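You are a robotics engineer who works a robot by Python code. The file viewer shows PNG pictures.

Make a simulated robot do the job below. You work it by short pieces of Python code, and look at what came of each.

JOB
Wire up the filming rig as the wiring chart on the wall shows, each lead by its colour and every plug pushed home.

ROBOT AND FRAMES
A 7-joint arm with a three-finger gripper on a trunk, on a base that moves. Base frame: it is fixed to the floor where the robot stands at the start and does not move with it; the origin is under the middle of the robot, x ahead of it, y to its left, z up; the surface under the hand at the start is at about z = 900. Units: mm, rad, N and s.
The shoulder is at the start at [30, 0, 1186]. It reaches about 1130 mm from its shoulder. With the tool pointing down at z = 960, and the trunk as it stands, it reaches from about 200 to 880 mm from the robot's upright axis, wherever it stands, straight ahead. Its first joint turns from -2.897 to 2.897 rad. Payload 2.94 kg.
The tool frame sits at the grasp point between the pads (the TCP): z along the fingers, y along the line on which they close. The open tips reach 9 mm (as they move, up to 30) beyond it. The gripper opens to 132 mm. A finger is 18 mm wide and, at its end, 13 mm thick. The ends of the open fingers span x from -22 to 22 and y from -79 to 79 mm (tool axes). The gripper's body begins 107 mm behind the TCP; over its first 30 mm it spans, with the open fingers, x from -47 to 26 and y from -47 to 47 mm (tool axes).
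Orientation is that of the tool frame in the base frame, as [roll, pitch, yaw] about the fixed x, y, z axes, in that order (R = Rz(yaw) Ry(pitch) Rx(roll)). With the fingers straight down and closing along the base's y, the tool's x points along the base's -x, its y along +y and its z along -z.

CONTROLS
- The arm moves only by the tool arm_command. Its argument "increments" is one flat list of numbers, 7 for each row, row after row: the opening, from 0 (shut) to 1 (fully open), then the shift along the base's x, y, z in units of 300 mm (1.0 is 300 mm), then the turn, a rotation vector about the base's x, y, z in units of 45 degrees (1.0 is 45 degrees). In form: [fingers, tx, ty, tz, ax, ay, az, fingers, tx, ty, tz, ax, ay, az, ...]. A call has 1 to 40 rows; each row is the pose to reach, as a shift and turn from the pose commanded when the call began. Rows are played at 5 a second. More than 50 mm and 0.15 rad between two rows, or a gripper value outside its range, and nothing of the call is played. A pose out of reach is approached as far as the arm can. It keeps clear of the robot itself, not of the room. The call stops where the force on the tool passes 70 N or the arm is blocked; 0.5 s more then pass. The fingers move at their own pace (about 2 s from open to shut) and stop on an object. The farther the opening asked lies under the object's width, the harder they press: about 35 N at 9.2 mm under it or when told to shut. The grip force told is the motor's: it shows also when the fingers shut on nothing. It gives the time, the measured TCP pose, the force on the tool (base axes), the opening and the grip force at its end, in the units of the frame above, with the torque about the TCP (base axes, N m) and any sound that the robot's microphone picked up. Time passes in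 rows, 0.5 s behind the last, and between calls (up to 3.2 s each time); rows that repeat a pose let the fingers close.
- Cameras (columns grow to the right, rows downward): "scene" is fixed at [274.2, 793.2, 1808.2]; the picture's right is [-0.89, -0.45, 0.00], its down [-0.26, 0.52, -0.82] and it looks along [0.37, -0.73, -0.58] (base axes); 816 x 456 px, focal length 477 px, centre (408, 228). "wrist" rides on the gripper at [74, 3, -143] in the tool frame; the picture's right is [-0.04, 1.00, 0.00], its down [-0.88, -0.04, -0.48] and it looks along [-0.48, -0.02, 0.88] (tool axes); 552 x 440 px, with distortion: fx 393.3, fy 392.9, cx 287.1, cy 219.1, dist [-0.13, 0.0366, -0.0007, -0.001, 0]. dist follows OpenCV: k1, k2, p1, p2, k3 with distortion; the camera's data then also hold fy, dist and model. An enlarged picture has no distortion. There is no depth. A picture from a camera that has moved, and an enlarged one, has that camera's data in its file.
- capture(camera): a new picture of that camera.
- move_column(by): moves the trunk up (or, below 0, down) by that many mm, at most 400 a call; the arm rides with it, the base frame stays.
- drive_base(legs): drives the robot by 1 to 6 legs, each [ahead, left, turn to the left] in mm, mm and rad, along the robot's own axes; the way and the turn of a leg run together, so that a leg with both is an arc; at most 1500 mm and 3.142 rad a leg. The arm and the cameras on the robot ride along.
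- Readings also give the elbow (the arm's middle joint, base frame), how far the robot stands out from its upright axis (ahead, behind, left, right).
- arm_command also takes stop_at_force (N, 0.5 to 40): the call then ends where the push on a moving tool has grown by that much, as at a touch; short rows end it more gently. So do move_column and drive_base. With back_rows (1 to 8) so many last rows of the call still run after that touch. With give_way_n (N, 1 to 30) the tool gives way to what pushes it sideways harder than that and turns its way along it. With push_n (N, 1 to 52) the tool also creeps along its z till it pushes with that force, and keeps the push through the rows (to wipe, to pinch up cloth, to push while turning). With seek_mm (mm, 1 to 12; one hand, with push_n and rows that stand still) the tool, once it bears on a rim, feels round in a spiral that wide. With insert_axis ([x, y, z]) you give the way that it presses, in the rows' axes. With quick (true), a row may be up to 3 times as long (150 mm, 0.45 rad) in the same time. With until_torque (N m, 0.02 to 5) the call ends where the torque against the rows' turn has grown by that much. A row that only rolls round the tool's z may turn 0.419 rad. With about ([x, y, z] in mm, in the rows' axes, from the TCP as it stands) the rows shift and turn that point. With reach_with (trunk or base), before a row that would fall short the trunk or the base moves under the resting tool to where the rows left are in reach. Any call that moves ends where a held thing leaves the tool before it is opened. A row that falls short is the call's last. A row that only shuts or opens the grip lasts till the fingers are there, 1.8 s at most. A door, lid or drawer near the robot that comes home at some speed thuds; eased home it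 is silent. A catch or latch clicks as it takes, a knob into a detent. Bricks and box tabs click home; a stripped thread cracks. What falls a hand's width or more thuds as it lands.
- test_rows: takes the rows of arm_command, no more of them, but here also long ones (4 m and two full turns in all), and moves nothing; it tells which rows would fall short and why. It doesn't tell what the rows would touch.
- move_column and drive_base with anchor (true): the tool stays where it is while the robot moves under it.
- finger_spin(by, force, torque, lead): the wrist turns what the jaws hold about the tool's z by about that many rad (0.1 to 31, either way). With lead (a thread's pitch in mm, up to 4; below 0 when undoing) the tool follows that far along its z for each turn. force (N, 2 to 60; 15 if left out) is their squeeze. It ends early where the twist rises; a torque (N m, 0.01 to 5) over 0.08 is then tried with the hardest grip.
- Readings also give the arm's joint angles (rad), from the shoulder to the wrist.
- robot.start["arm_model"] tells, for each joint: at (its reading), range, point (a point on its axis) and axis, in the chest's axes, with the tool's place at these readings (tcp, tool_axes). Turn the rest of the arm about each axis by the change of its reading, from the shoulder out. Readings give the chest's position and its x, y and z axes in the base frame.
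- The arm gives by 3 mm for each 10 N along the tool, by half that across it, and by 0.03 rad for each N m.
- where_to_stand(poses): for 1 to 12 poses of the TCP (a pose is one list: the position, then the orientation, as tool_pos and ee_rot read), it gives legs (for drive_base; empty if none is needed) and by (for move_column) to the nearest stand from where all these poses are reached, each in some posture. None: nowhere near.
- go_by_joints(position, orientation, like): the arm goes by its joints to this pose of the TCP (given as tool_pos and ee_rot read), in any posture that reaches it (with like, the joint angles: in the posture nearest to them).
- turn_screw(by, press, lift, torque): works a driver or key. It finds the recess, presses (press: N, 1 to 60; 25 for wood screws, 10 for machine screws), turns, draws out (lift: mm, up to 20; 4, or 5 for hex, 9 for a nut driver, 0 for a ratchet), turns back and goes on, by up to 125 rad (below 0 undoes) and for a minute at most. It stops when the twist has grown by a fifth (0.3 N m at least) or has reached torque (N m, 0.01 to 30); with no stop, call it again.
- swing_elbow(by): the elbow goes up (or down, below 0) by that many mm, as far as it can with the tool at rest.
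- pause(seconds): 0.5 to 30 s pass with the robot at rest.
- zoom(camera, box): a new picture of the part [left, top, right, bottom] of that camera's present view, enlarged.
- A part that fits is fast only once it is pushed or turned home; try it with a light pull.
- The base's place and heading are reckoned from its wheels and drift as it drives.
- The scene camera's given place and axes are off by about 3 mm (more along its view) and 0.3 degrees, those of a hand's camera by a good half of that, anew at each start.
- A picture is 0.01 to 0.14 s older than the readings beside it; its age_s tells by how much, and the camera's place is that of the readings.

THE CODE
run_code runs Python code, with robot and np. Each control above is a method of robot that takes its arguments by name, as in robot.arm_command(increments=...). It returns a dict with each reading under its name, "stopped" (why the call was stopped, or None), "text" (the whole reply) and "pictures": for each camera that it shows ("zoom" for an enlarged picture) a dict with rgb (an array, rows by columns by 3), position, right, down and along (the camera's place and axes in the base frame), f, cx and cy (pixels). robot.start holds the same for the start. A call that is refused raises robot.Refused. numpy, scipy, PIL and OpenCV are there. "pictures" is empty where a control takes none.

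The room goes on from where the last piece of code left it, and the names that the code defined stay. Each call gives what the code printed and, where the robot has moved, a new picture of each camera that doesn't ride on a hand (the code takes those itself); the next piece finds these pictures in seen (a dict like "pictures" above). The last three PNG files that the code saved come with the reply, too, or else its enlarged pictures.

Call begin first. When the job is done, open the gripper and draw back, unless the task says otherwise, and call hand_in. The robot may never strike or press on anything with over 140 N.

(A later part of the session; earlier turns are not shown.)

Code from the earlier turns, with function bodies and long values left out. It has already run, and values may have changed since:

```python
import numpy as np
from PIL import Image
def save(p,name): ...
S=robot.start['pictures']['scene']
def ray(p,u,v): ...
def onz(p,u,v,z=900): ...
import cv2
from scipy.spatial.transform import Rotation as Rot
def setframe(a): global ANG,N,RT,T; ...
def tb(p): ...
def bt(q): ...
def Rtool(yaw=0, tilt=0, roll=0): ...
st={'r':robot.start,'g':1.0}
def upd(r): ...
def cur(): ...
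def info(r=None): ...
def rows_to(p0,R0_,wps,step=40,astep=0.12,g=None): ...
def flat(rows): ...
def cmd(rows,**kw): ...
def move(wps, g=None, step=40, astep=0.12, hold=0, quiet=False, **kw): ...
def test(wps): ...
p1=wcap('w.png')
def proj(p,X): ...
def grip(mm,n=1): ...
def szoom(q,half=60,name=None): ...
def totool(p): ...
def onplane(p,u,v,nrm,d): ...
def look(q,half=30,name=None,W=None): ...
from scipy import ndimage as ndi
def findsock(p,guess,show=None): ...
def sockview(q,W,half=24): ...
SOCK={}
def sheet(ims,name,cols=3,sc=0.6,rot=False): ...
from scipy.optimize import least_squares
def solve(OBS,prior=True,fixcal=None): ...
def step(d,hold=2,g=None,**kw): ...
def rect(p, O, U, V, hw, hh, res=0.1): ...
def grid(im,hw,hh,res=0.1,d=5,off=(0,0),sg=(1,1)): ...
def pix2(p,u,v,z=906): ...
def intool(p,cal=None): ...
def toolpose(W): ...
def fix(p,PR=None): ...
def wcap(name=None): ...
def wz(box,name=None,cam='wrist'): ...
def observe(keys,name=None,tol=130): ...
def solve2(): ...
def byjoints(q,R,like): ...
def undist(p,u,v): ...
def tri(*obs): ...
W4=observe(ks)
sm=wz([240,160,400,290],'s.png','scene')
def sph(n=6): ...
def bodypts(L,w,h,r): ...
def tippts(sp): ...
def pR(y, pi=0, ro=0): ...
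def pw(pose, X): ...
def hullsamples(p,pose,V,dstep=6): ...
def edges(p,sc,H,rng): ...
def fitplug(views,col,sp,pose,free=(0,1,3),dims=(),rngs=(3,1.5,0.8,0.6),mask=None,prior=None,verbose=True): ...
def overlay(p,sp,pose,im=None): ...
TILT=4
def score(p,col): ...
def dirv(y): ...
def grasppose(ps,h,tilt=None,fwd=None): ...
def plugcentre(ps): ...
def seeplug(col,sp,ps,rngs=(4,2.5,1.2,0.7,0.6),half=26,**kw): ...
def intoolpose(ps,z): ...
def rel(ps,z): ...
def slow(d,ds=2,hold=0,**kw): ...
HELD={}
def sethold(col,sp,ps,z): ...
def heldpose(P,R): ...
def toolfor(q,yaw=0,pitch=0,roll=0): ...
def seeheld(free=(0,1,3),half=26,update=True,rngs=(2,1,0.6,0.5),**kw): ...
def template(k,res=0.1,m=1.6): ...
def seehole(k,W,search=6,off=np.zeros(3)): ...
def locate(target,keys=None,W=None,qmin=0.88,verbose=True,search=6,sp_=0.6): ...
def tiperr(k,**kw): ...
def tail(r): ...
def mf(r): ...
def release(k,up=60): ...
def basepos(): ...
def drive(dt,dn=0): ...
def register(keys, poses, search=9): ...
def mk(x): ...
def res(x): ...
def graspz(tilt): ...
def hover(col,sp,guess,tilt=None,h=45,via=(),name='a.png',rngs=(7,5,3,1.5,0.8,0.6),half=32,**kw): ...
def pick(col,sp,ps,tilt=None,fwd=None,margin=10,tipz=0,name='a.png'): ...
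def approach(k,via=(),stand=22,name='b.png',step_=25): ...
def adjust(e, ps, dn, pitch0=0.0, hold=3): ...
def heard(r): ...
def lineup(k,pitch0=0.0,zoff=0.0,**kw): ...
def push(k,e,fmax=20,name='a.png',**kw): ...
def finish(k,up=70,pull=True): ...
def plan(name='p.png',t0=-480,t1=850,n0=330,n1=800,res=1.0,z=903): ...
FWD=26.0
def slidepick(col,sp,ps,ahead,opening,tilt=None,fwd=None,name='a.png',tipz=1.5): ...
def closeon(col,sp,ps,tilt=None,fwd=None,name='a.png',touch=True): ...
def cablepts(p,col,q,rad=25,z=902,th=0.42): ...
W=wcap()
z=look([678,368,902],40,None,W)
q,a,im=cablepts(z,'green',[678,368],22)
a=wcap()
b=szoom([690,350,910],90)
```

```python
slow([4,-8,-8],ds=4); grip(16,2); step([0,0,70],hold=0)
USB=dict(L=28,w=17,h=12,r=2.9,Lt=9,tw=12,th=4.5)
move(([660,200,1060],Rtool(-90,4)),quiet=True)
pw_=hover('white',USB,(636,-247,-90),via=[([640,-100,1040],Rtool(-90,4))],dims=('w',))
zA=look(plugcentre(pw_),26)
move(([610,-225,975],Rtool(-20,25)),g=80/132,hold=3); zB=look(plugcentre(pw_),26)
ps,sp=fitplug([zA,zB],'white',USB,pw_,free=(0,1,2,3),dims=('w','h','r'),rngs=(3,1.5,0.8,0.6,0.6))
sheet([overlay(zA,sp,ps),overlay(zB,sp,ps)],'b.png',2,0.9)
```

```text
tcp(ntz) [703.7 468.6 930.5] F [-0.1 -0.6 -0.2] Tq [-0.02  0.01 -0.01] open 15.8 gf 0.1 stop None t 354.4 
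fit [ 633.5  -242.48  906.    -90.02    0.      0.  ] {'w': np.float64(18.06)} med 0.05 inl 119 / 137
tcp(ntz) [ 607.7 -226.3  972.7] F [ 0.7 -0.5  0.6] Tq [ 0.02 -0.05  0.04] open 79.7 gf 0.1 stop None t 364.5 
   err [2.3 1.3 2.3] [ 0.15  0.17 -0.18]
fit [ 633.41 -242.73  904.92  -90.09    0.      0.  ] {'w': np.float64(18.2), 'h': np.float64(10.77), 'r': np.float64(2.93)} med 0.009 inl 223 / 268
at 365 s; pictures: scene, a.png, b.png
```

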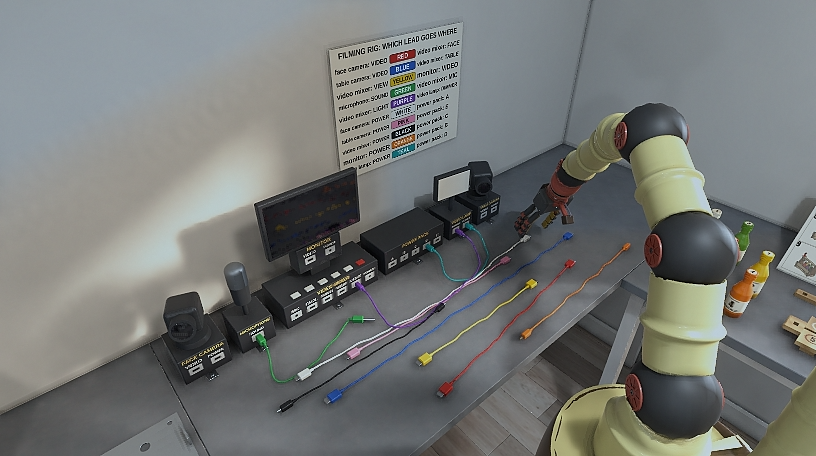

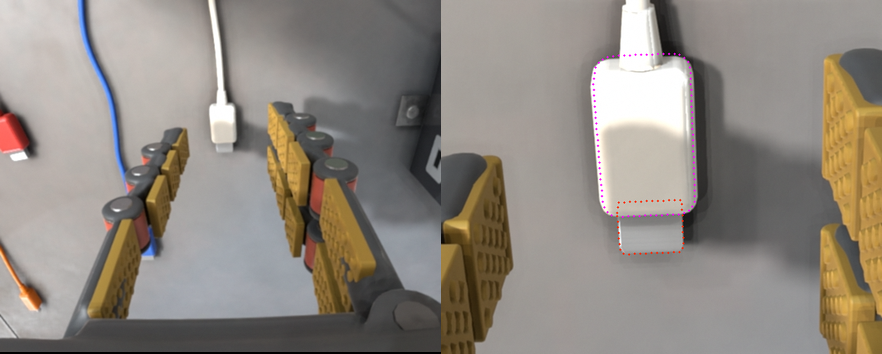

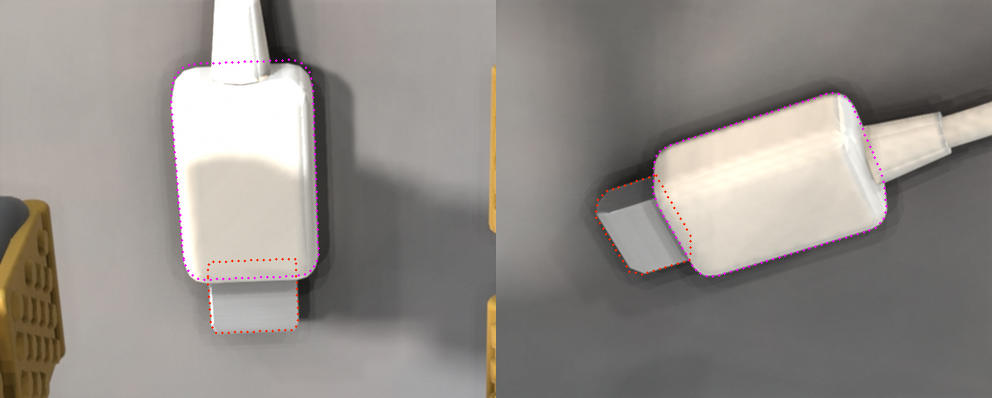

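```python
USB=dict(L=28,w=18,h=10.5,r=2.9,Lt=9,tw=12,th=4.5)
def pick(col,sp,ps,tilt=None,fwd=None,margin=10,name='a.png'):
    tilt=TILT if tilt is None else tilt; fwd=FWD if fwd is None else fwd
    move([grasppose(ps,18,tilt,fwd)],g=(sp['w']+margin)/132,hold=4,quiet=True)
    for it in range(3):
        ps,z=seeplug(col,sp,ps,rngs=(2.5,1.5,0.8,0.6),verbose=False); rr=rel(ps,z); print(' rel',rr.round(2))
        if abs(rr[0]-fwd)<0.8 and abs(rr[1])<1.0 or it==2: break
        step((rr[0]-fwd)*dirv(ps[3])+rr[1]*dirv(ps[3]+90),hold=2)
    zc=tb(z['P'])[2]
    step([0,0,graspz(tilt)+5-zc],hold=0); r=slow([0,0,-9],ds=1.5,stop_at_force=2.5)
    for it in range(2):
        ps,z=seeplug(col,sp,ps,rngs=(2,1,0.6),verbose=False); zt_=tb(z['P'])[2]
        if abs(zt_-graspz(tilt))>2.5: break
        ps[2]=zt_+900+sp['h']/2-graspz(tilt); ps,_=fitplug([z],col,sp,ps,rngs=(1,.6),verbose=False); rr=rel(ps,z)
        if -0.8<rr[0]-fwd<1.0: break
        print(' rel',rr.round(2)); step((rr[0]-fwd)*dirv(ps[3])+[0,0,1.5],hold=2); slow([0,0,-5],ds=1.5,stop_at_force=2.5)
    info()
    return closeon(col,sp,ps,tilt,fwd,name,touch=None)
def closeon(col,sp,ps,tilt=None,fwd=None,name='a.png',touch=True):
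    tilt=TILT if tilt is None else tilt; fwd=FWD if fwd is None else fwd
    if touch: slow([0,0,-6],ds=1.5,stop_at_force=2.5); info()
    ps,z=seeplug(col,sp,ps,rngs=(2,1,0.6),verbose=False); zt_=tb(z['P'])[2]; zr=900+sp['h']/2-graspz(tilt)
    if abs(zt_-graspz(tilt))>2 or touch is False:
        zr=900+sp['h']/2-zt_; print(' not on the table by',round(zt_-graspz(tilt),1))
    ps[2]=zt_+zr; ps,_=fitplug([z],col,sp,ps,rngs=(1,.6),verbose=False); rr=rel(ps,z); print(' rel',rr.round(2)); i1=overlay(z,sp,ps)
    if abs(rr[0]-fwd)>1.7 or abs(rr[1])>3 or (touch is not False and zt_-graspz(tilt)>2.5):
        Image.fromarray(i1).save(name); print('NOT CLOSED'); st['ps']=ps; return False
    Pt,Rt=intoolpose(ps,z); HELD.update(col=col,sp=sp,Pt=Pt,Rt=Rt)
    grip(0,2)
    ps,z=seeheld(rngs=(2.5,1.2,0.6,0.5)); print(' rel',rel(ps,z).round(2))
    sheet([i1,overlay(z,sp,ps)],name,2,0.6); return abs(st['r']['opening']-sp['w'])<2.5
np.set_printoptions(suppress=True,linewidth=200)
pw_=hover('white',USB,(633.5,-242.6,-90),name=None,via=[([620,-220,1000],Rtool(-50,10))])
if pick('white',USB,pw_):
    step([0,0,60],hold=0)
    move([([655,-150,1050],Rtool(-45,4)),([690,0,1090],Rtool(0,4)),([725,150,1060],Rtool(10,4))],step=20)
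    approach('ppA',via=[([733,188,1000],Rtool(0,4))],stand=16); plan(t0=-400,n0=480)
```

```text
fit [ 633.48 -243.07  905.25  -89.99    0.      0.  ] {} med 0.13 inl 131 / 134
 rel [ 24.19   0.02 -42.49  -0.09]
 rel [ 26.02  -0.6  -42.88  -0.08]
tcp(ntz) [ 634.8 -215.9  930.9] F [-0.3 -0.   0.4] Tq [-0.01 -0.02 -0.01] open 27.4 gf 0.1 stop stopped in row 6: the force on the tool changed by as much as was asked; the commanded pose now lies on the row's line, as far along as the tool got t 371.6 
 rel [ 26.72  -1.27 -25.46  -0.17]
tcp(ntz) [ 634.8 -216.8  931.6] F [-0.7  0.3 -0.3] Tq [ 0.01  0.01 -0.03] open 18.2 gf 34.5 stop None t 372.9 
fit [ 635.07 -243.28  906.19  -90.63    0.09   -0.1 ] {} med 0.075 inl 92 / 112
   shift in hand [ 1.22  0.61  0.   -0.46  0.    0.  ]
 rel [ 26.15  -0.1  -25.42  -0.63]
tcp(ntz) [ 724.   148.1 1059.9] F [ 0.5 -0.8 -0.2] Tq [0.02 0.01 0.05] open 18.2 gf 35.3 stop None t 379.0 
   err [1.  1.9 0.1] [-0.16 -0.25  0.26]
tcp(ntz) [737.5 190.2 957.6] F [-0.  -0.7  0.6] Tq [-0.02 -0.02  0.03] open 18.2 gf 34.6 stop None t 380.8 
   err [-2.6 -1.9 -0.2] [-0.17  0.26  0.17]
fit [763.88 189.83 932.38  -0.87   0.25   0.19] {} med 0.064 inl 70 / 94
   shift in hand [-0.01 -0.22  0.   -0.68  0.    0.  ]
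   holes [('ppC', 0.98), ('ppB', 0.41), ('ppA', 0.98), ('mxP', 0.98)]
   corr [ 0.89 -0.76 -0.65] [ 0.05  0.01 -0.02] chi 6.2
tip-socket [-12.24   0.44  -0.15] yaw,pitch,roll [-0.89  0.25  0.24] seen
at 381 s; pictures: scene, a.png, b.png, p.png
```

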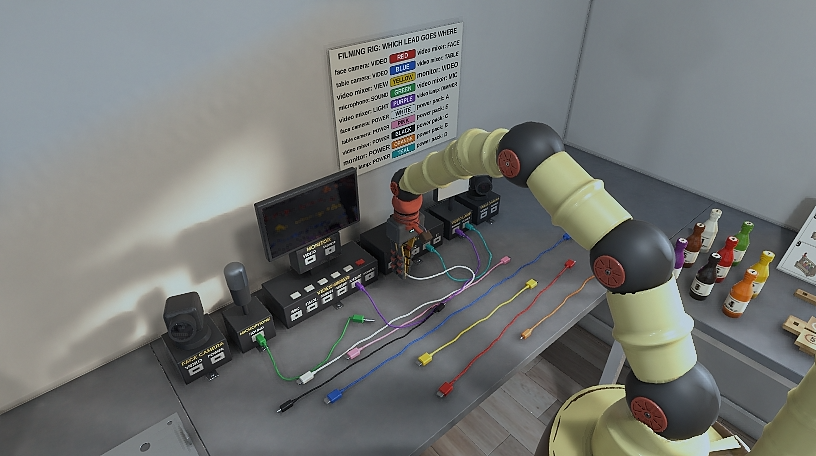

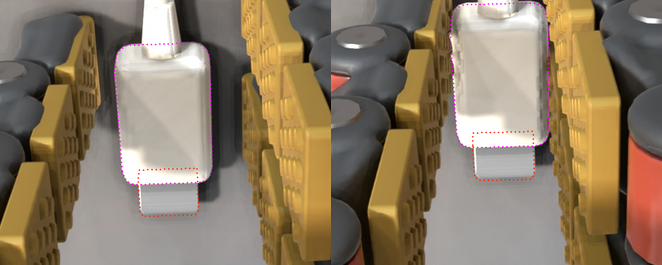

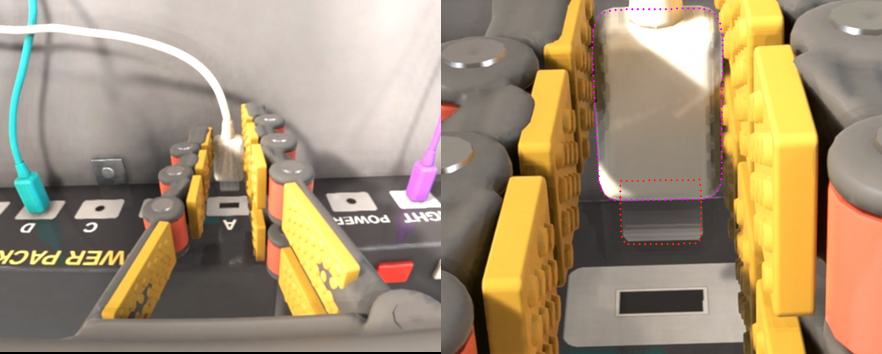

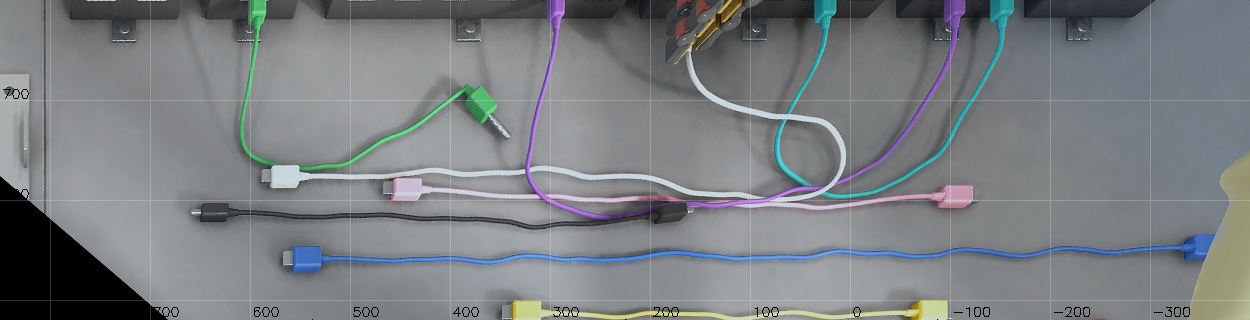

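```python
e=lineup('ppA'); ok=push('ppA',e)
if ok and finish('ppA'):
    move(([690,410,1000],Rtool(0,0)),g=1,hold=3); W=wcap(); z=look([690,385,906],50,None,W); s_=szoom([690,400,906],50); sheet([z,s_],'b.png',2,0.9)
```

```text
tip-socket [-12.24   0.43  -0.15] yaw,pitch,roll [-0.89  0.25  0.24] seen
tip-socket [-10.17  -0.28   0.66] yaw,pitch,roll [ 0.07 -0.09 -0.16] seen
tip-socket [-4.84  1.24  0.64] yaw,pitch,roll [ 0.08 -0.1  -0.17] seen
tip-socket [-3.83 -0.04  0.4 ] yaw,pitch,roll [ 0.1  -0.07 -0.12] seen
 in: [-4.8  0.1 -0.5] False []
tip-socket [ 3.32  0.36 -0.22] yaw,pitch,roll [ 0.16 -0.63 -0.09] TARGET NOT SEEN
 push: [-16.2   0.3   4.2] False ['heard: snap']
tip-socket [ 9.75 -0.1  -0.44] yaw,pitch,roll [ 0.03 -0.87 -0.15] TARGET NOT SEEN
fit [785.62 188.06 931.88   0.07  -0.89  -0.2 ] {} med 0.071 inl 95 / 109
   shift in hand [-0.12  0.03  0.    0.02  0.    0.  ]
snap True
tip-socket [ 9.77 -0.05 -0.32] yaw,pitch,roll [ 0.1   0.18 -0.18] TARGET NOT SEEN
 pull [ 3.6  0.1 -1.5] []
tcp(ntz) [ 742.8  187.6 1033.7] F [ 0.  -0.5  0.2] Tq [0.03 0.01 0.  ] open 27.7 gf 0.0 stop None t 394.8 
tcp(ntz) [689.3 409.4 999.7] F [0.5 0.3 0. ] Tq [ 0.04 -0.03 -0.01] open 131.9 gf 0.0 stop None t 397.4 
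   err [0.7 0.6 0.3] [ 0.26 -0.17 -0.33]
at 397 s; pictures: scene, a.png, b.png
```

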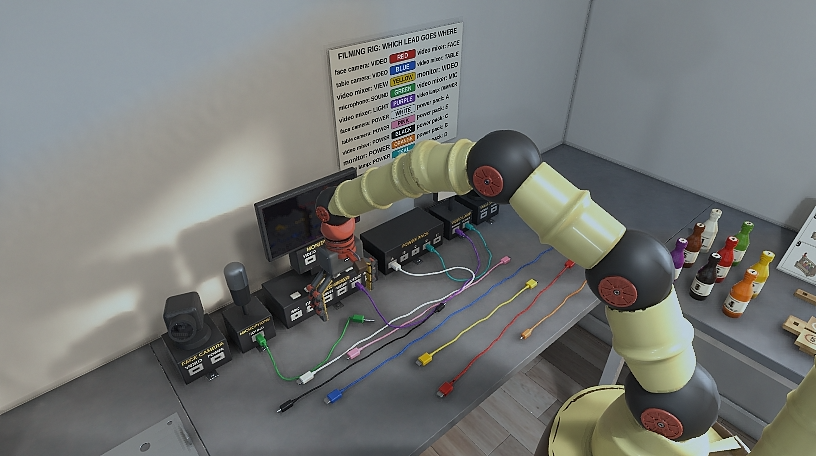

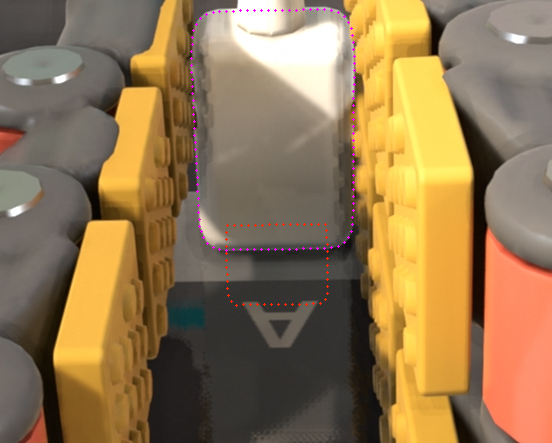

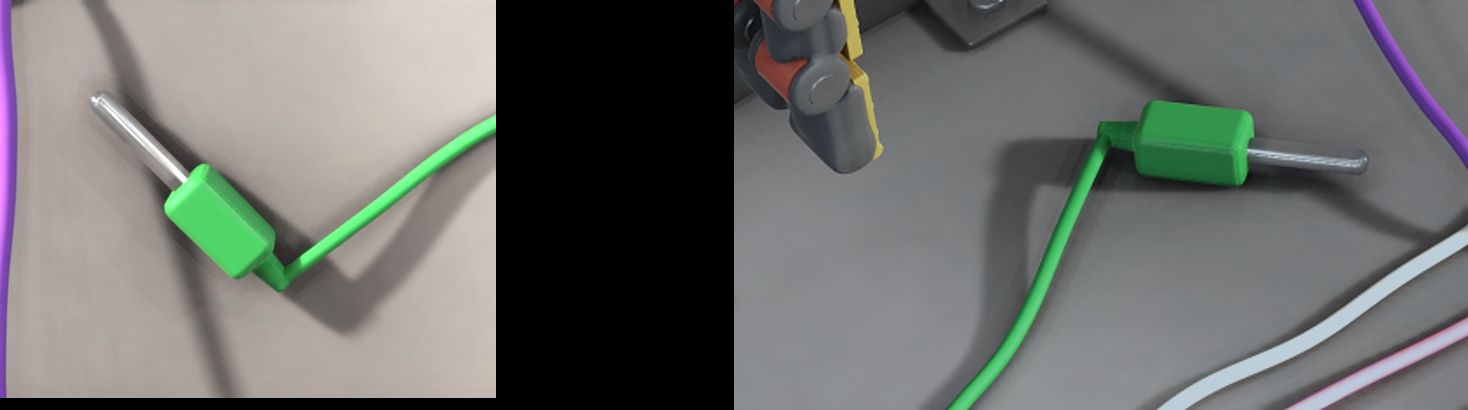

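```python
move(([660,400,1040],Rtool(0,10)),quiet=True)
drive(170)
register(list(SOCK),[([690,560,1000],Rtool(0,20)),([700,640,990],Rtool(30,10)),([700,690,990],Rtool(-30,10)),([700,460,1000],Rtool(0,10))],search=12)
pw_=hover('white',USB,(623,582,90),via=[([660,520,1020],Rtool(45,4))]); plan(t0=100,t1=800,n0=500,res=0.7)
```

```text
tcp(ntz) [ 661.6  575.3 1041.2] F [0.1 1.3 0.1] Tq [-0.01 -0.01  0.02] open 131.9 gf 0.1 stop None t 400.2 
(array([ -0.00021634, 402.86197388]), 0.004) []
[('mxV', [1.5, -0.0]), ('mxF', [2.0, -0.0]), ('mxM', [2.1, -0.1])]
[('fcV', [2.0, 1.4]), ('fcP', [2.2, 1.4])]
[('mxT', [1.5, 0.3]), ('mxF', [1.7, 0.3]), ('mxM', [1.7, 0.4]), ('fcP', [1.9, 0.6])]
[('mxV', [1.8, -0.4]), ('mxT', [1.9, -0.4]), ('mxF', [2.1, -0.4]), ('mxM', [2.1, -0.4])]
rig shift [-0.18  2.15  0.26] yaw -0.09 chi 4.1
face n [784.93 365.8  932.23]
fit [624.23 589.31 905.25  90.46   0.     0.  ] {} med 0.068 inl 133 / 133
at 413 s; pictures: scene, a.png, p.png
```

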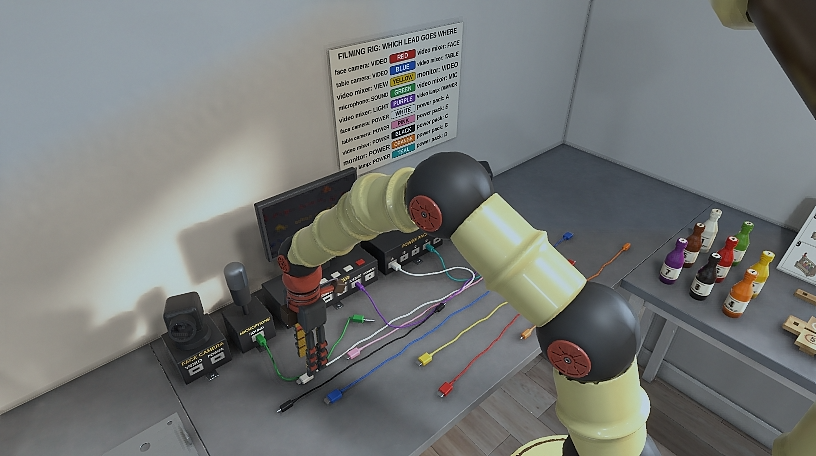

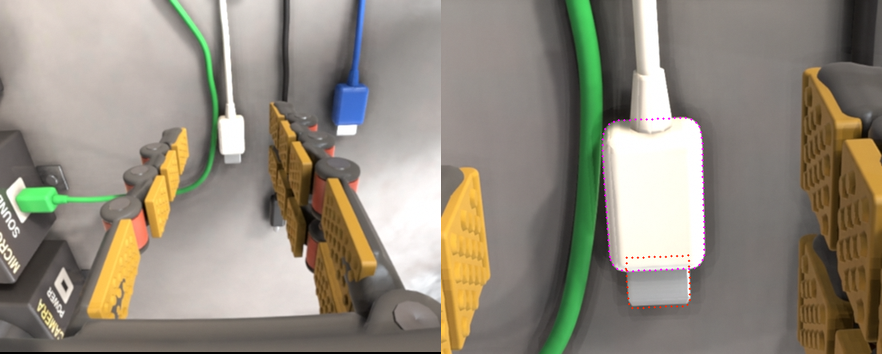

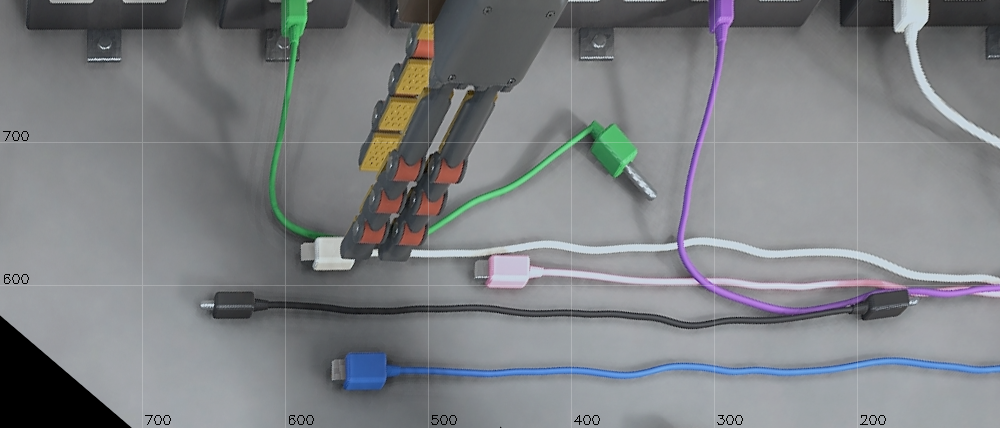

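```python
def slidepick(col,sp,ps,ahead,margin=6,tilt=None,fwd=None,side=0,name='a.png'):
    tilt=TILT if tilt is None else tilt; fwd=FWD if fwd is None else fwd
    q,R=grasppose(ps,45,tilt,fwd-ahead); q=q+side*dirv(ps[3]+90)
    move([(q,R)],g=(sp['w']+margin)/132,hold=4,quiet=True)
    p=tb(cur()[0]); step([q[0]-p[0],q[1]-p[1],-20],hold=2); i0=wcap()
    r=step([0,0,-19],hold=0,stop_at_force=2.5)
    if not r['stopped']: r=slow([0,0,-10],ds=1.5,stop_at_force=2.5)
    info()
    if tb(cur()[0])[2]>graspz(tilt)+2.3: print('LANDED ON SOMETHING'); save(i0,name); return None
    step([0,0,1.2],hold=1); ims=[i0]
    if side: slow(-side*dirv(ps[3]+90),ds=3,stop_at_force=4,hold=2)
    for i in range(6):
        W=wcap(); u,v=proj(W,bt(plugcentre(ps)))
        if 35<v<380: ps,z=seeplug(col,sp,ps,rngs=(3,2,1.2,.6),verbose=False); ims.append(overlay(z,sp,ps))
        else: z=W
        rr=rel(ps,z); print(' rel',rr.round(2))
        if abs(rr[0]-fwd)<0.9 and abs(rr[1])<1.5: break
        if abs(rr[1])>1.2 and abs(rr[0]-fwd)>8: step(rr[1]*dirv(ps[3]+90),hold=2); rr[1]=0
        r=slow(np.clip(rr[0]-fwd,-25,25)*dirv(ps[3])+rr[1]*dirv(ps[3]+90),ds=4,stop_at_force=4,hold=2)
        if r['stopped']: info(); break
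    sheet(ims,name,len(ims),0.5); return ps
pw_=slidepick('white',USB,pw_,71,name='b.png')
```

```text
tcp(ntz) [624.8 633.7 930.2] F [ 0.1  0.3 -0.2] Tq [0.   0.02 0.  ] open 24.1 gf 0.0 stop stopped in row 7: the force on the tool changed by as much as was asked; the commanded pose now lies on the row's line, as far along as the tool got t 418.2 
 rel [-44.55   0.2  -25.48   0.45]
 rel [-19.17   0.37 -28.15   0.59]
 rel [  6.09   0.13 -27.34   0.54]
 rel [ 26.36  -0.16 -27.1    0.67]
at 424 s; pictures: scene, b.png
```

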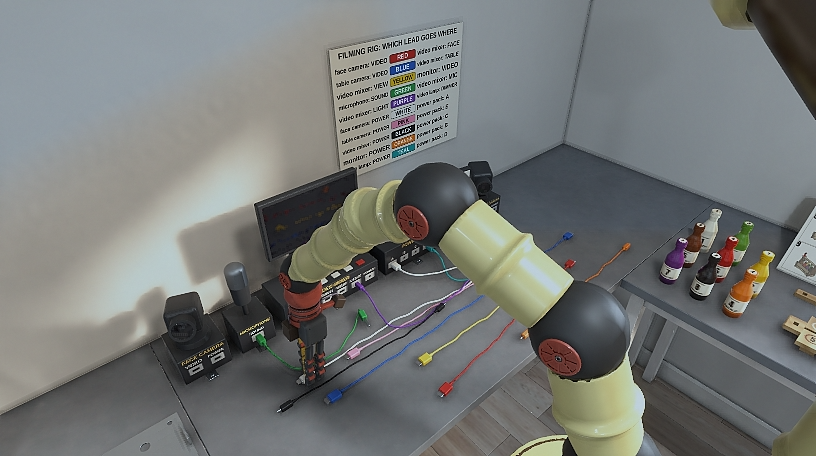

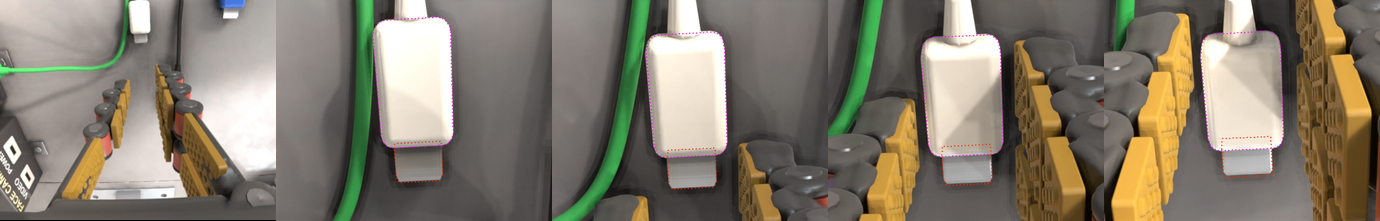

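```python
if closeon('white',USB,pw_):
    step([0,0,45],hold=0)
    r=move([([640,640,976],Rtool(75,4)),([690,700,970],Rtool(20,4))],step=10,stop_at_force=4)
    if not r['stopped']: approach('fcP',stand=18,step_=10)
    plan(t0=-200,n0=480)
```

```text
tcp(ntz) [625.1 563.2 930.3] F [-0.2  1.2 -0.8] Tq [ 0.01 -0.02  0.01] open 24.1 gf 0.1 stop stopped in row 3: the force on the tool changed by as much as was asked; the commanded pose now lies on the row's line, as far along as the tool got t 425.6 
 rel [ 26.27  -0.31 -25.46   0.66]
tcp(ntz) [625.  563.2 930.1] F [ 0.5 -0.3  0.5] Tq [0.01 0.   0.  ] open 17.8 gf 34.8 stop None t 426.9 
fit [624.79 589.11 904.64  89.25   0.05   0.11] {} med 0.082 inl 99 / 121
   shift in hand [-0.27  0.05  0.   -1.56  0.    0.  ]
 rel [ 26.34   0.01 -25.44  -0.89]
tcp(ntz) [690.6 700.3 969.4] F [-1.  -0.2 -0.8] Tq [0.   0.   0.02] open 17.8 gf 34.8 stop None t 435.2 
   err [-0.6 -0.3  0.6] [ 0.19 -0.1  -0.46]
tcp(ntz) [730.9 709.4 956.3] F [0.3 0.4 0.2] Tq [0.03 0.01 0.  ] open 17.8 gf 35.1 stop None t 437.1 
   err [ 0.5 -0.8  0.8] [ 0.11 -0.02  0.37]
fit [757.27 709.98 931.35  -0.3   -0.02  -0.11] {} med 0.089 inl 107 / 129
   shift in hand [-0.06  0.04  0.    0.08  0.    0.  ]
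   holes [('fcV', 0), ('fcP', 0.99)]
   corr [-0.73 -0.87 -0.59] [-0.01  0.03 -0.03] chi 4.8
tip-socket [-19.28   0.04  -0.94] yaw,pitch,roll [-0.33 -0.05 -0.12] seen
at 437 s; pictures: scene, a.png, b.png, p.png
```

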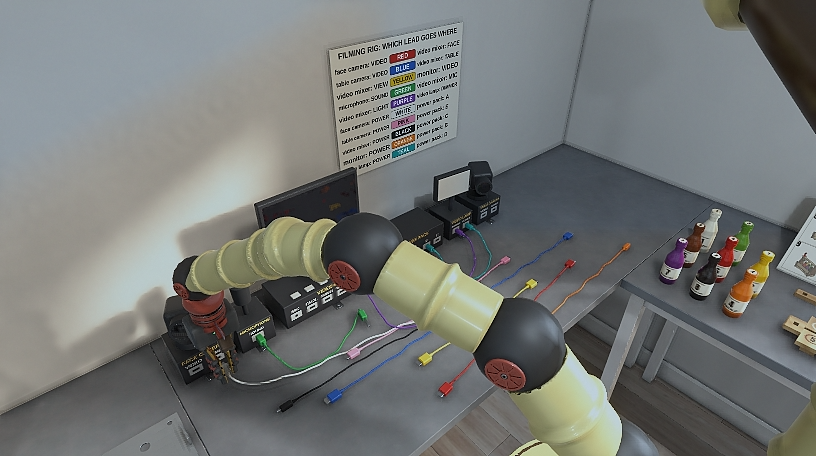

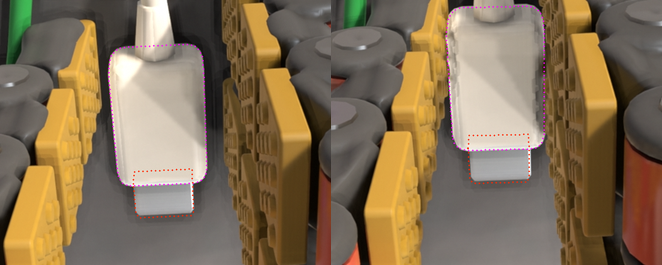

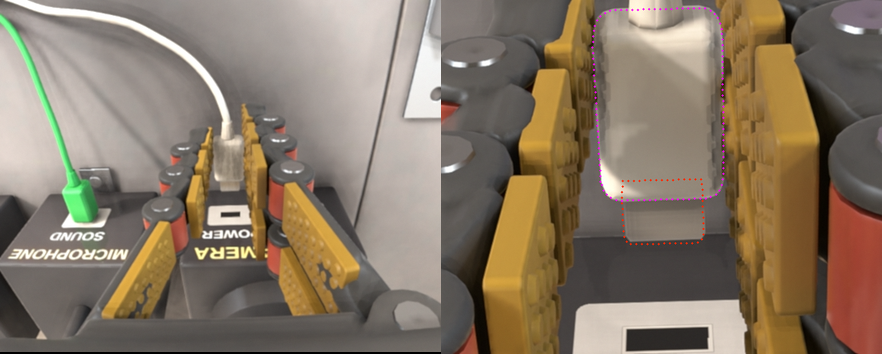

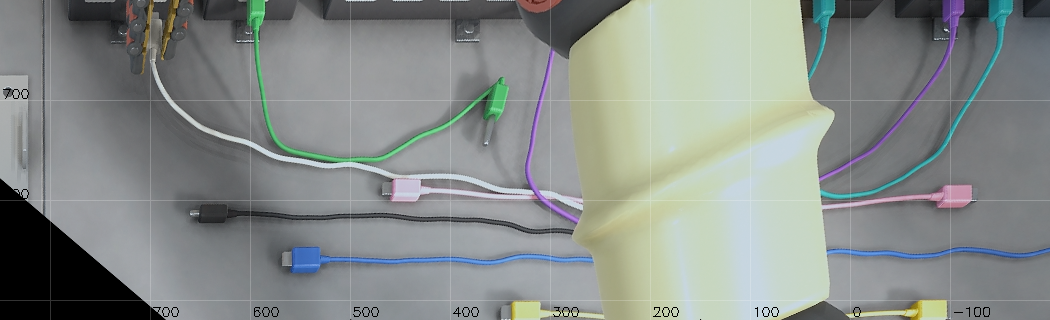

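```python
Sz=wz([150,265,260,390],'s.png','scene')
# lens of the like-built table camera, from the start pictures
print(tri((p1,165,368),(S,483.5,184.5)))
P,R=cur(); im=np.array(Sz['rgb']).copy()
for n_ in (790,800,810,820): print(n_,tb(onplane(S,190,330,N,n_)).round())
```

```text
(array([ 782.40067103, -190.71600212, 1045.56605994]), [np.float64(6.72), np.float64(6.72)])
790 [ 790.  734. 1038.]
800 [ 800.  732. 1029.]
810 [ 810.  731. 1020.]
820 [ 820.  730. 1011.]
at 437 s; pictures: s.png
```

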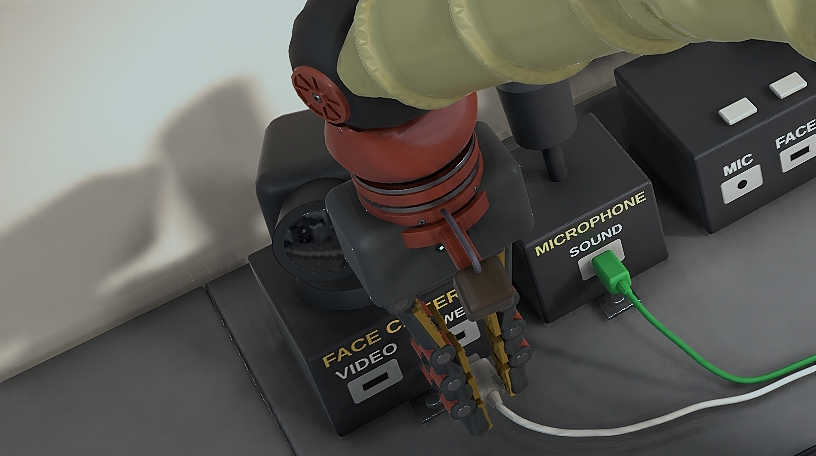

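```python
r=move(([690,700,1050],Rtool(0,15)),step=10,stop_at_force=3,hold=2)
Wl=wcap(); zl=look([795,733,1040],55,None,Wl); sl=szoom([795,733,1040],55); sheet([zl,sl],'a.png',2,1)
```

```text
tcp(ntz) [ 689.8  700.8 1050.6] F [ 0.1 -0.1 -1. ] Tq [ 0.03 -0.02 -0.04] open 17.8 gf 35.0 stop None t 442.0 
   err [ 0.2 -0.8 -0.6] [-0.09 -0.27  0.07]
at 442 s; pictures: scene, a.png
```

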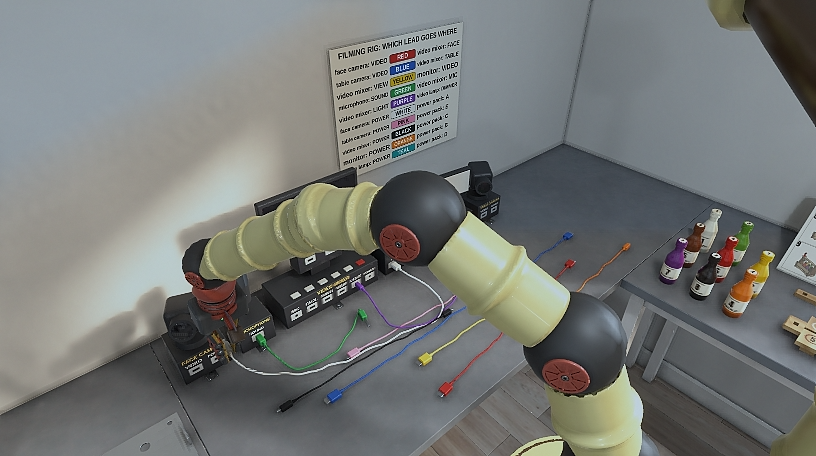

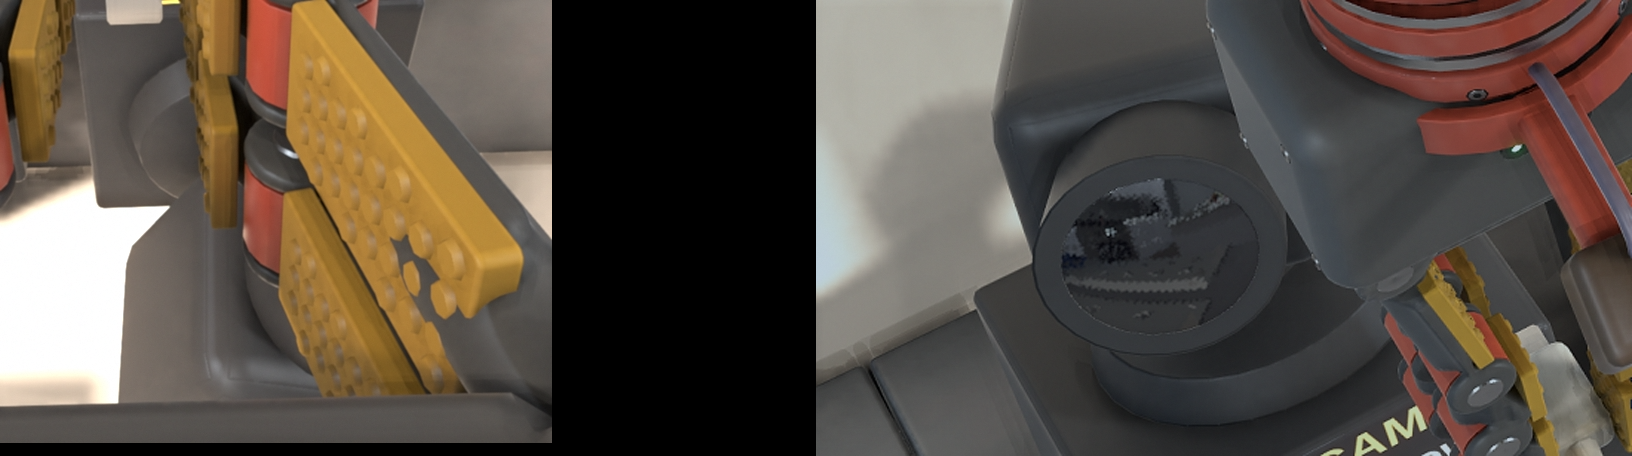

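```python
r=move(([700,690,1060],Rtool(22,18)),step=10,stop_at_force=3,hold=2)
Wl=wcap(); zl=look([795,738,1045],55,None,Wl); sheet([zl,Wl],'a.png',2,1)
```

```text
tcp(ntz) [ 700.9  689.5 1061.1] F [-0.1 -0.8 -0.5] Tq [0. 0. 0.] open 17.8 gf 34.6 stop None t 443.6 
   err [-0.9  0.5 -1.1] [-0.09  0.14 -0.03]
at 444 s; pictures: scene, a.png
```

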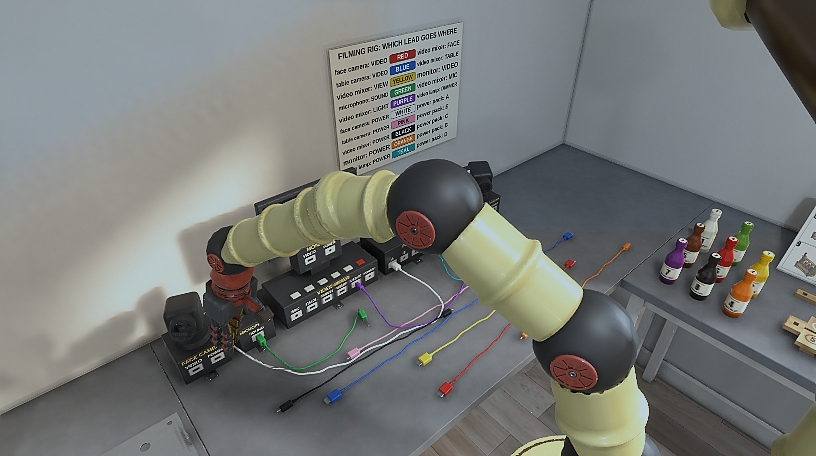

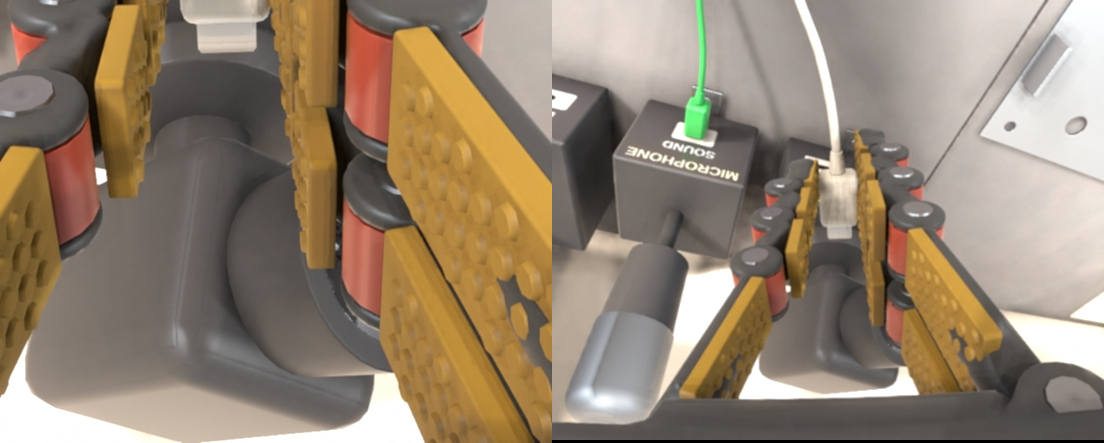

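```python
pts=[(sl,u,v) for u,v in [(218,262),(352,156),(470,235),(335,353),(240,208),(425,171),(441,303),(252,328)]]+[(zl,u,v) for u,v in [(308,268),(316,302),(341,345),(378,367)]]
def cres(x):
    C=bt(x[:3]); nv=bt([-np.cos(x[3])*np.cos(x[4]),np.sin(x[3])*np.cos(x[4]),np.sin(x[4])])
    return [np.linalg.norm(onplane(p,u,v,nv,C@nv)-C)-x[5] for p,u,v in pts]
s=least_squares(cres,[790,740,1040,0.3,0.2,28]); print(s.x[:3].round(1),np.degrees(s.x[3:5]).round(1),s.x[5],np.round(s.fun,1))
x=s.x; nv=np.array([-np.cos(x[3])*np.cos(x[4]),np.sin(x[3])*np.cos(x[4]),np.sin(x[4])]); e1=np.array([-1,0,0])-nv*(-nv[0]); e1/=np.linalg.norm(e1); print('nearest',x[:3]+x[5]*e1)
print('head corner',tri((zl,368,412),(sl,186,125)))
print(tb(onplane(zl,185,365,np.array([0,0,1.]),1075)))
Image.fromarray(np.zeros((8,8,3),np.uint8)).save('a.png')
```

```text
[ 760.3  751.4 1072.6] [14.8 11.1] 25.87574310645084 [ 0.2 -0.1  0.4  0.2  0.2  0.2 -0.4 -0.2 -0.6  0.3  0.7 -0.9]
nearest [ 752.08816288  731.90790629 1057.68707709]
head corner (array([ 809.06663606,  766.93085994, 1086.96826898]), [np.float64(0.14), np.float64(0.14)])
[ 824.07801253  724.01927869 1075.        ]
at 444 s; pictures: a.png
```

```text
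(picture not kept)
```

```python
im=np.array(zl['rgb']).copy(); sols=[]
for n0 in (760,780,800,820):
  for a0,b0 in((0.3,0.2),(0.6,0.0),(0,0.5)):
    c0=tb(onplane(sl,344,254,N,n0)); s=least_squares(cres,[*c0,a0,b0,27]); x=s.x
    if any(np.linalg.norm(x[:3]-y)<1 for y in sols): continue
    sols.append(x[:3]); nv=np.array([-np.cos(x[3])*np.cos(x[4]),np.sin(x[3])*np.cos(x[4]),np.sin(x[4])]); e1=np.array([-1,0,0])-nv*(-nv[0]); e1/=np.linalg.norm(e1); e2=np.cross(nv,e1)
    print(len(sols),x[:3].round(1),np.degrees(x[3:5]).round(1),x[5].round(1),round(s.cost,2),'nearest',(x[:3]+x[5]*e1).round(1))
    for a in np.linspace(0,2*np.pi,60):
        u,v=proj(zl,bt(x[:3]+x[5]*(e1*np.cos(a)+e2*np.sin(a)))); cv2.circle(im,(int(u),int(v)),2,[(255,0,0),(0,255,0),(0,100,255),(255,255,0),(255,0,255)][(len(sols)-1)%5],-1)
Image.fromarray(im).save('a.png')
```

```text
1 [ 760.3  751.4 1072.6] [14.8 11.1] 25.9 1.23 nearest [ 752.1  731.9 1057.7]
at 444 s; pictures: a.png
```

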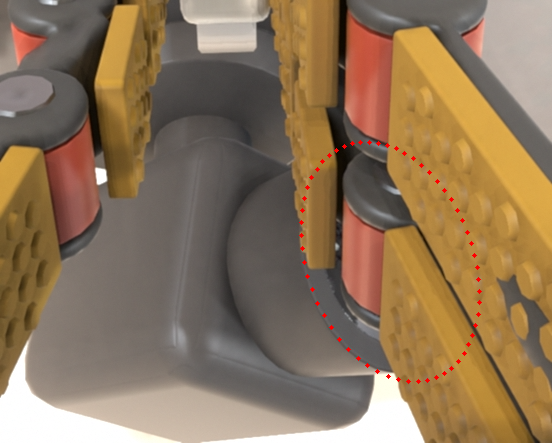

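```python
def scenecal(keys):
    ob=[]
    for k in keys:
        s=SOCK[k]; z=szoom(s,30); Tm=template(k); hw=Tm.shape[1]/20+16; hh=Tm.shape[0]/20+14
        im=rect(z,s,[0,-1,0],[0,0,-1],hw,hh); g=im.min(2).astype(np.float32)
        m=cv2.matchTemplate(g,cv2.GaussianBlur(Tm,(0,0),5),cv2.TM_CCOEFF_NORMED); j,i=np.unravel_index(m.argmax(),m.shape)
        a=(i+Tm.shape[1]/2)*0.1-hw; b=(j+Tm.shape[0]/2)*0.1-hh; print(k,round(float(m.max()),2),round(-a,1),round(-b,1),end='; ')
        if m.max()>0.85: d=bt(s+[0,-a,-b])-S['position']; ob.append((bt(s),d/np.linalg.norm(d)))
    def res(x): return np.r_[np.concatenate([np.cross(X-S['position']-x[:3],Rot.from_rotvec(x[3:]).apply(d))/0.4 for X,d in ob]),x[:3]/6,x[3:]/0.006]
    s=least_squares(res,np.zeros(6),x_scale='jac'); print('\n',tb(s.x[:3]).round(1),np.degrees(s.x[3:]).round(2),2*s.cost); return s.x
SC=scenecal(['fcV','fcP','mxM','mxF','mxT','mxV','mxP','mnP','mnV','ppB','ppC','tcV','tcP'])
def sfix(p):
    q=dict(p); q['position']=np.array(p['position'])+SC[:3]
    for k in('right','down','along'): q[k]=Rot.from_rotvec(SC[3:]).apply(p[k])
    return q
slf=sfix(sl)
pts=[(slf if p is sl else p,u,v) for p,u,v in pts]
s=least_squares(cres,[775,750,1060,0.3,0.2,27]); x=s.x
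nv=np.array([-np.cos(x[3])*np.cos(x[4]),np.sin(x[3])*np.cos(x[4]),np.sin(x[4])]); e1=np.array([-1,0,0])-nv*(-nv[0]); e1/=np.linalg.norm(e1)
print(x[:3].round(1),np.degrees(x[3:5]).round(1),x[5].round(1),round(s.cost,2),'nearest',(x[:3]+x[5]*e1).round(1))
print('head corner',tri((zl,368,412),(slf,186,125)))
szoom([790,-230,1030],70,'a.png');
```

```text
fcV 0.97 -7.7 -5.4; fcP 0.97 -8.0 -5.3; mxM 0.98 -9.0 -4.9; mxF 0.98 -9.1 -4.8; mxT 0.98 -9.3 -4.8; mxV 0.98 -9.4 -4.7; mxP 0.98 -9.7 -4.6; mnP 0.98 -9.4 -3.6; mnV 0.98 -9.1 -3.8; ppB 0.98 -10.4 -4.0; ppC 0.76 -10.6 -4.0; tcV 0.3 13.5 5.6; tcP 0.65 -15.9 10.6; 
 [3.1 6.2 0.4] [ 0.06 -0.09 -0.02] 3.3076492636207253
[ 772.5  757.6 1066.2] [14.9 11.3] 26.1 1.07 nearest [ 764.2  738.  1051. ]
head corner (array([ 820.55649802,  773.275822  , 1081.98909072]), [np.float64(0.36), np.float64(0.36)])
at 444 s; pictures: a.png
```

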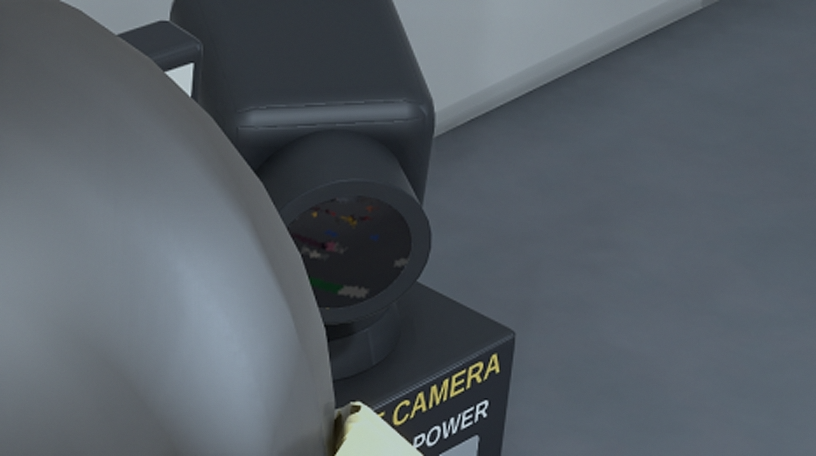

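```python
def toolrect(p,P,R,y=0,res=0.5):
    xs=np.arange(-80,110,res); zs=np.arange(-260,40,res); A,B=np.meshgrid(xs,zs)
    X=P+A[...,None]*R[:,0]+y*R[:,1]+B[...,None]*R[:,2]; uv=proj(p,X).astype(np.float32)
    im=cv2.remap(np.asarray(p['rgb']).astype(np.uint8),uv[...,0],uv[...,1],cv2.INTER_CUBIC); im=(255*(im/255.)**0.7).astype(np.uint8); ov=im.copy()
    for x in range(-80,110,20): cv2.line(ov,(int((x+80)/res),0),(int((x+80)/res),im.shape[0]),(255,255,0) if x==0 else (0,255,255),1)
    for z_ in range(-260,40,20): cv2.line(ov,(0,int((z_+260)/res)),(im.shape[1],int((z_+260)/res)),(255,255,0) if z_==0 else (0,255,255),1); cv2.putText(ov,str(z_),(0,int((z_+260)/res)),0,0.4,(0,0,0),1)
    return cv2.addWeighted(ov,0.35,im,0.65,0)
print(tb(W4['R'].T@((W4['P']-S['position'])/np.linalg.norm(W4['P']-S['position']))) , W4['R'].T@((W4['P']-S['position'])/np.linalg.norm(W4['P']-S['position'])))
a=toolrect(sm,W4['P'],W4['R'],15); b=toolrect(S,np.array(robot.start['tool_pos']),Rot.from_euler('xyz',robot.start['ee_rot']).as_matrix(),15)
sheet([a,b],'a.png',2,1)
```

```text
[ 0.28975021 -0.73172389  0.61694811] [-0.01404608 -0.78687848  0.61694811]
at 444 s; pictures: a.png
```

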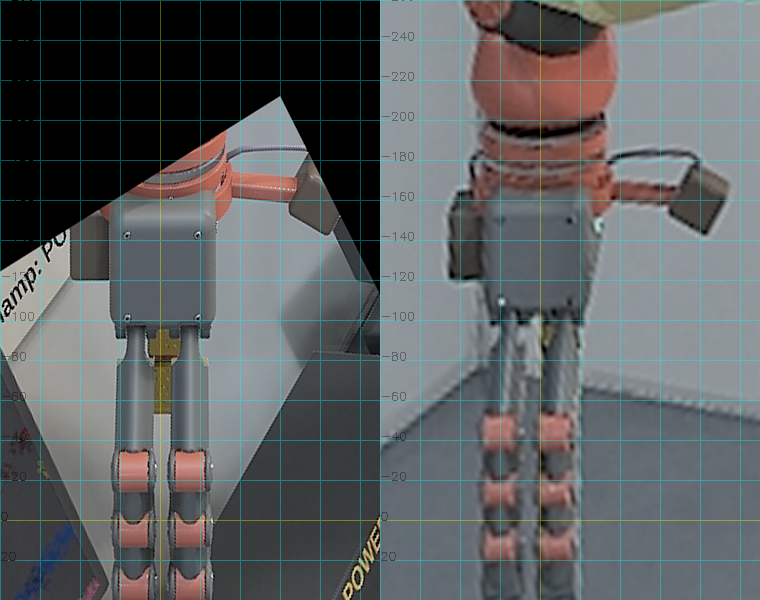

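```python
def fwdfor(tilt,gap=2.0): t=np.radians(tilt); return 22*np.cos(t)+29.25*np.sin(t)+gap
def putdown(q,yaw,margin=10):
    sp=HELD['sp']; w=toolfor([q[0],q[1],900+sp['h']/2+8],yaw); move(w,step=15,hold=1,quiet=True)
    r=slow([0,0,-12],ds=1.5,stop_at_force=2.5); info(); grip(sp['w']+margin,2)
    return np.array([q[0],q[1],900+sp['h']/2,yaw,0,0],float)
move(toolfor([725,700,990],10),step=15,quiet=True)
ps=putdown([722,700],10)
ps,z=seeplug('white',USB,ps); step([0,0,15],hold=0)
ok=pick('white',USB,ps,tilt=11,fwd=fwdfor(11))
```

```text
tcp(ntz) [695.3 694.9 930.3] F [ 0.2  1.1 -0.5] Tq [-0.02  0.04  0.02] open 17.8 gf 35.0 stop stopped in row 8: the force on the tool changed by as much as was asked; the commanded pose now lies on the row's line, as far along as the tool got t 448.8 
tcp(ntz) [695.5 695.5 930.8] F [-0.3  0.4  0. ] Tq [ 0.    0.   -0.02] open 27.7 gf 0.1 stop None t 449.8 
fit [720.52 699.59 905.25   9.48   0.     0.  ] {} med 0.103 inl 125 / 131
 rel [ 30.6    1.15 -44.84  -0.02]
 rel [ 29.04   0.66 -45.27  -0.04]
tcp(ntz) [691.2 695.6 933.3] F [ 0.6 -0.3  1.9] Tq [0.01 0.02 0.05] open 27.7 gf 0.0 stop stopped in row 6: the force on the tool changed by as much as was asked; the commanded pose now lies on the row's line, as far along as the tool got t 455.6 
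 rel [ 29.2    0.48 -27.66   0.04]
tcp(ntz) [691.2 696.2 933.4] F [-0.1 -0.   0.4] Tq [-0.01  0.05 -0.01] open 18.0 gf 35.6 stop None t 456.7 
fit [719.9  700.06 905.16   8.37  -0.03  -0.1 ] {} med 0.078 inl 105 / 118
   shift in hand [-0.08 -0.47  0.   -1.03  0.    0.  ]
 rel [ 29.03  -0.03 -27.68  -1.01]
at 457 s; pictures: scene, a.png
```

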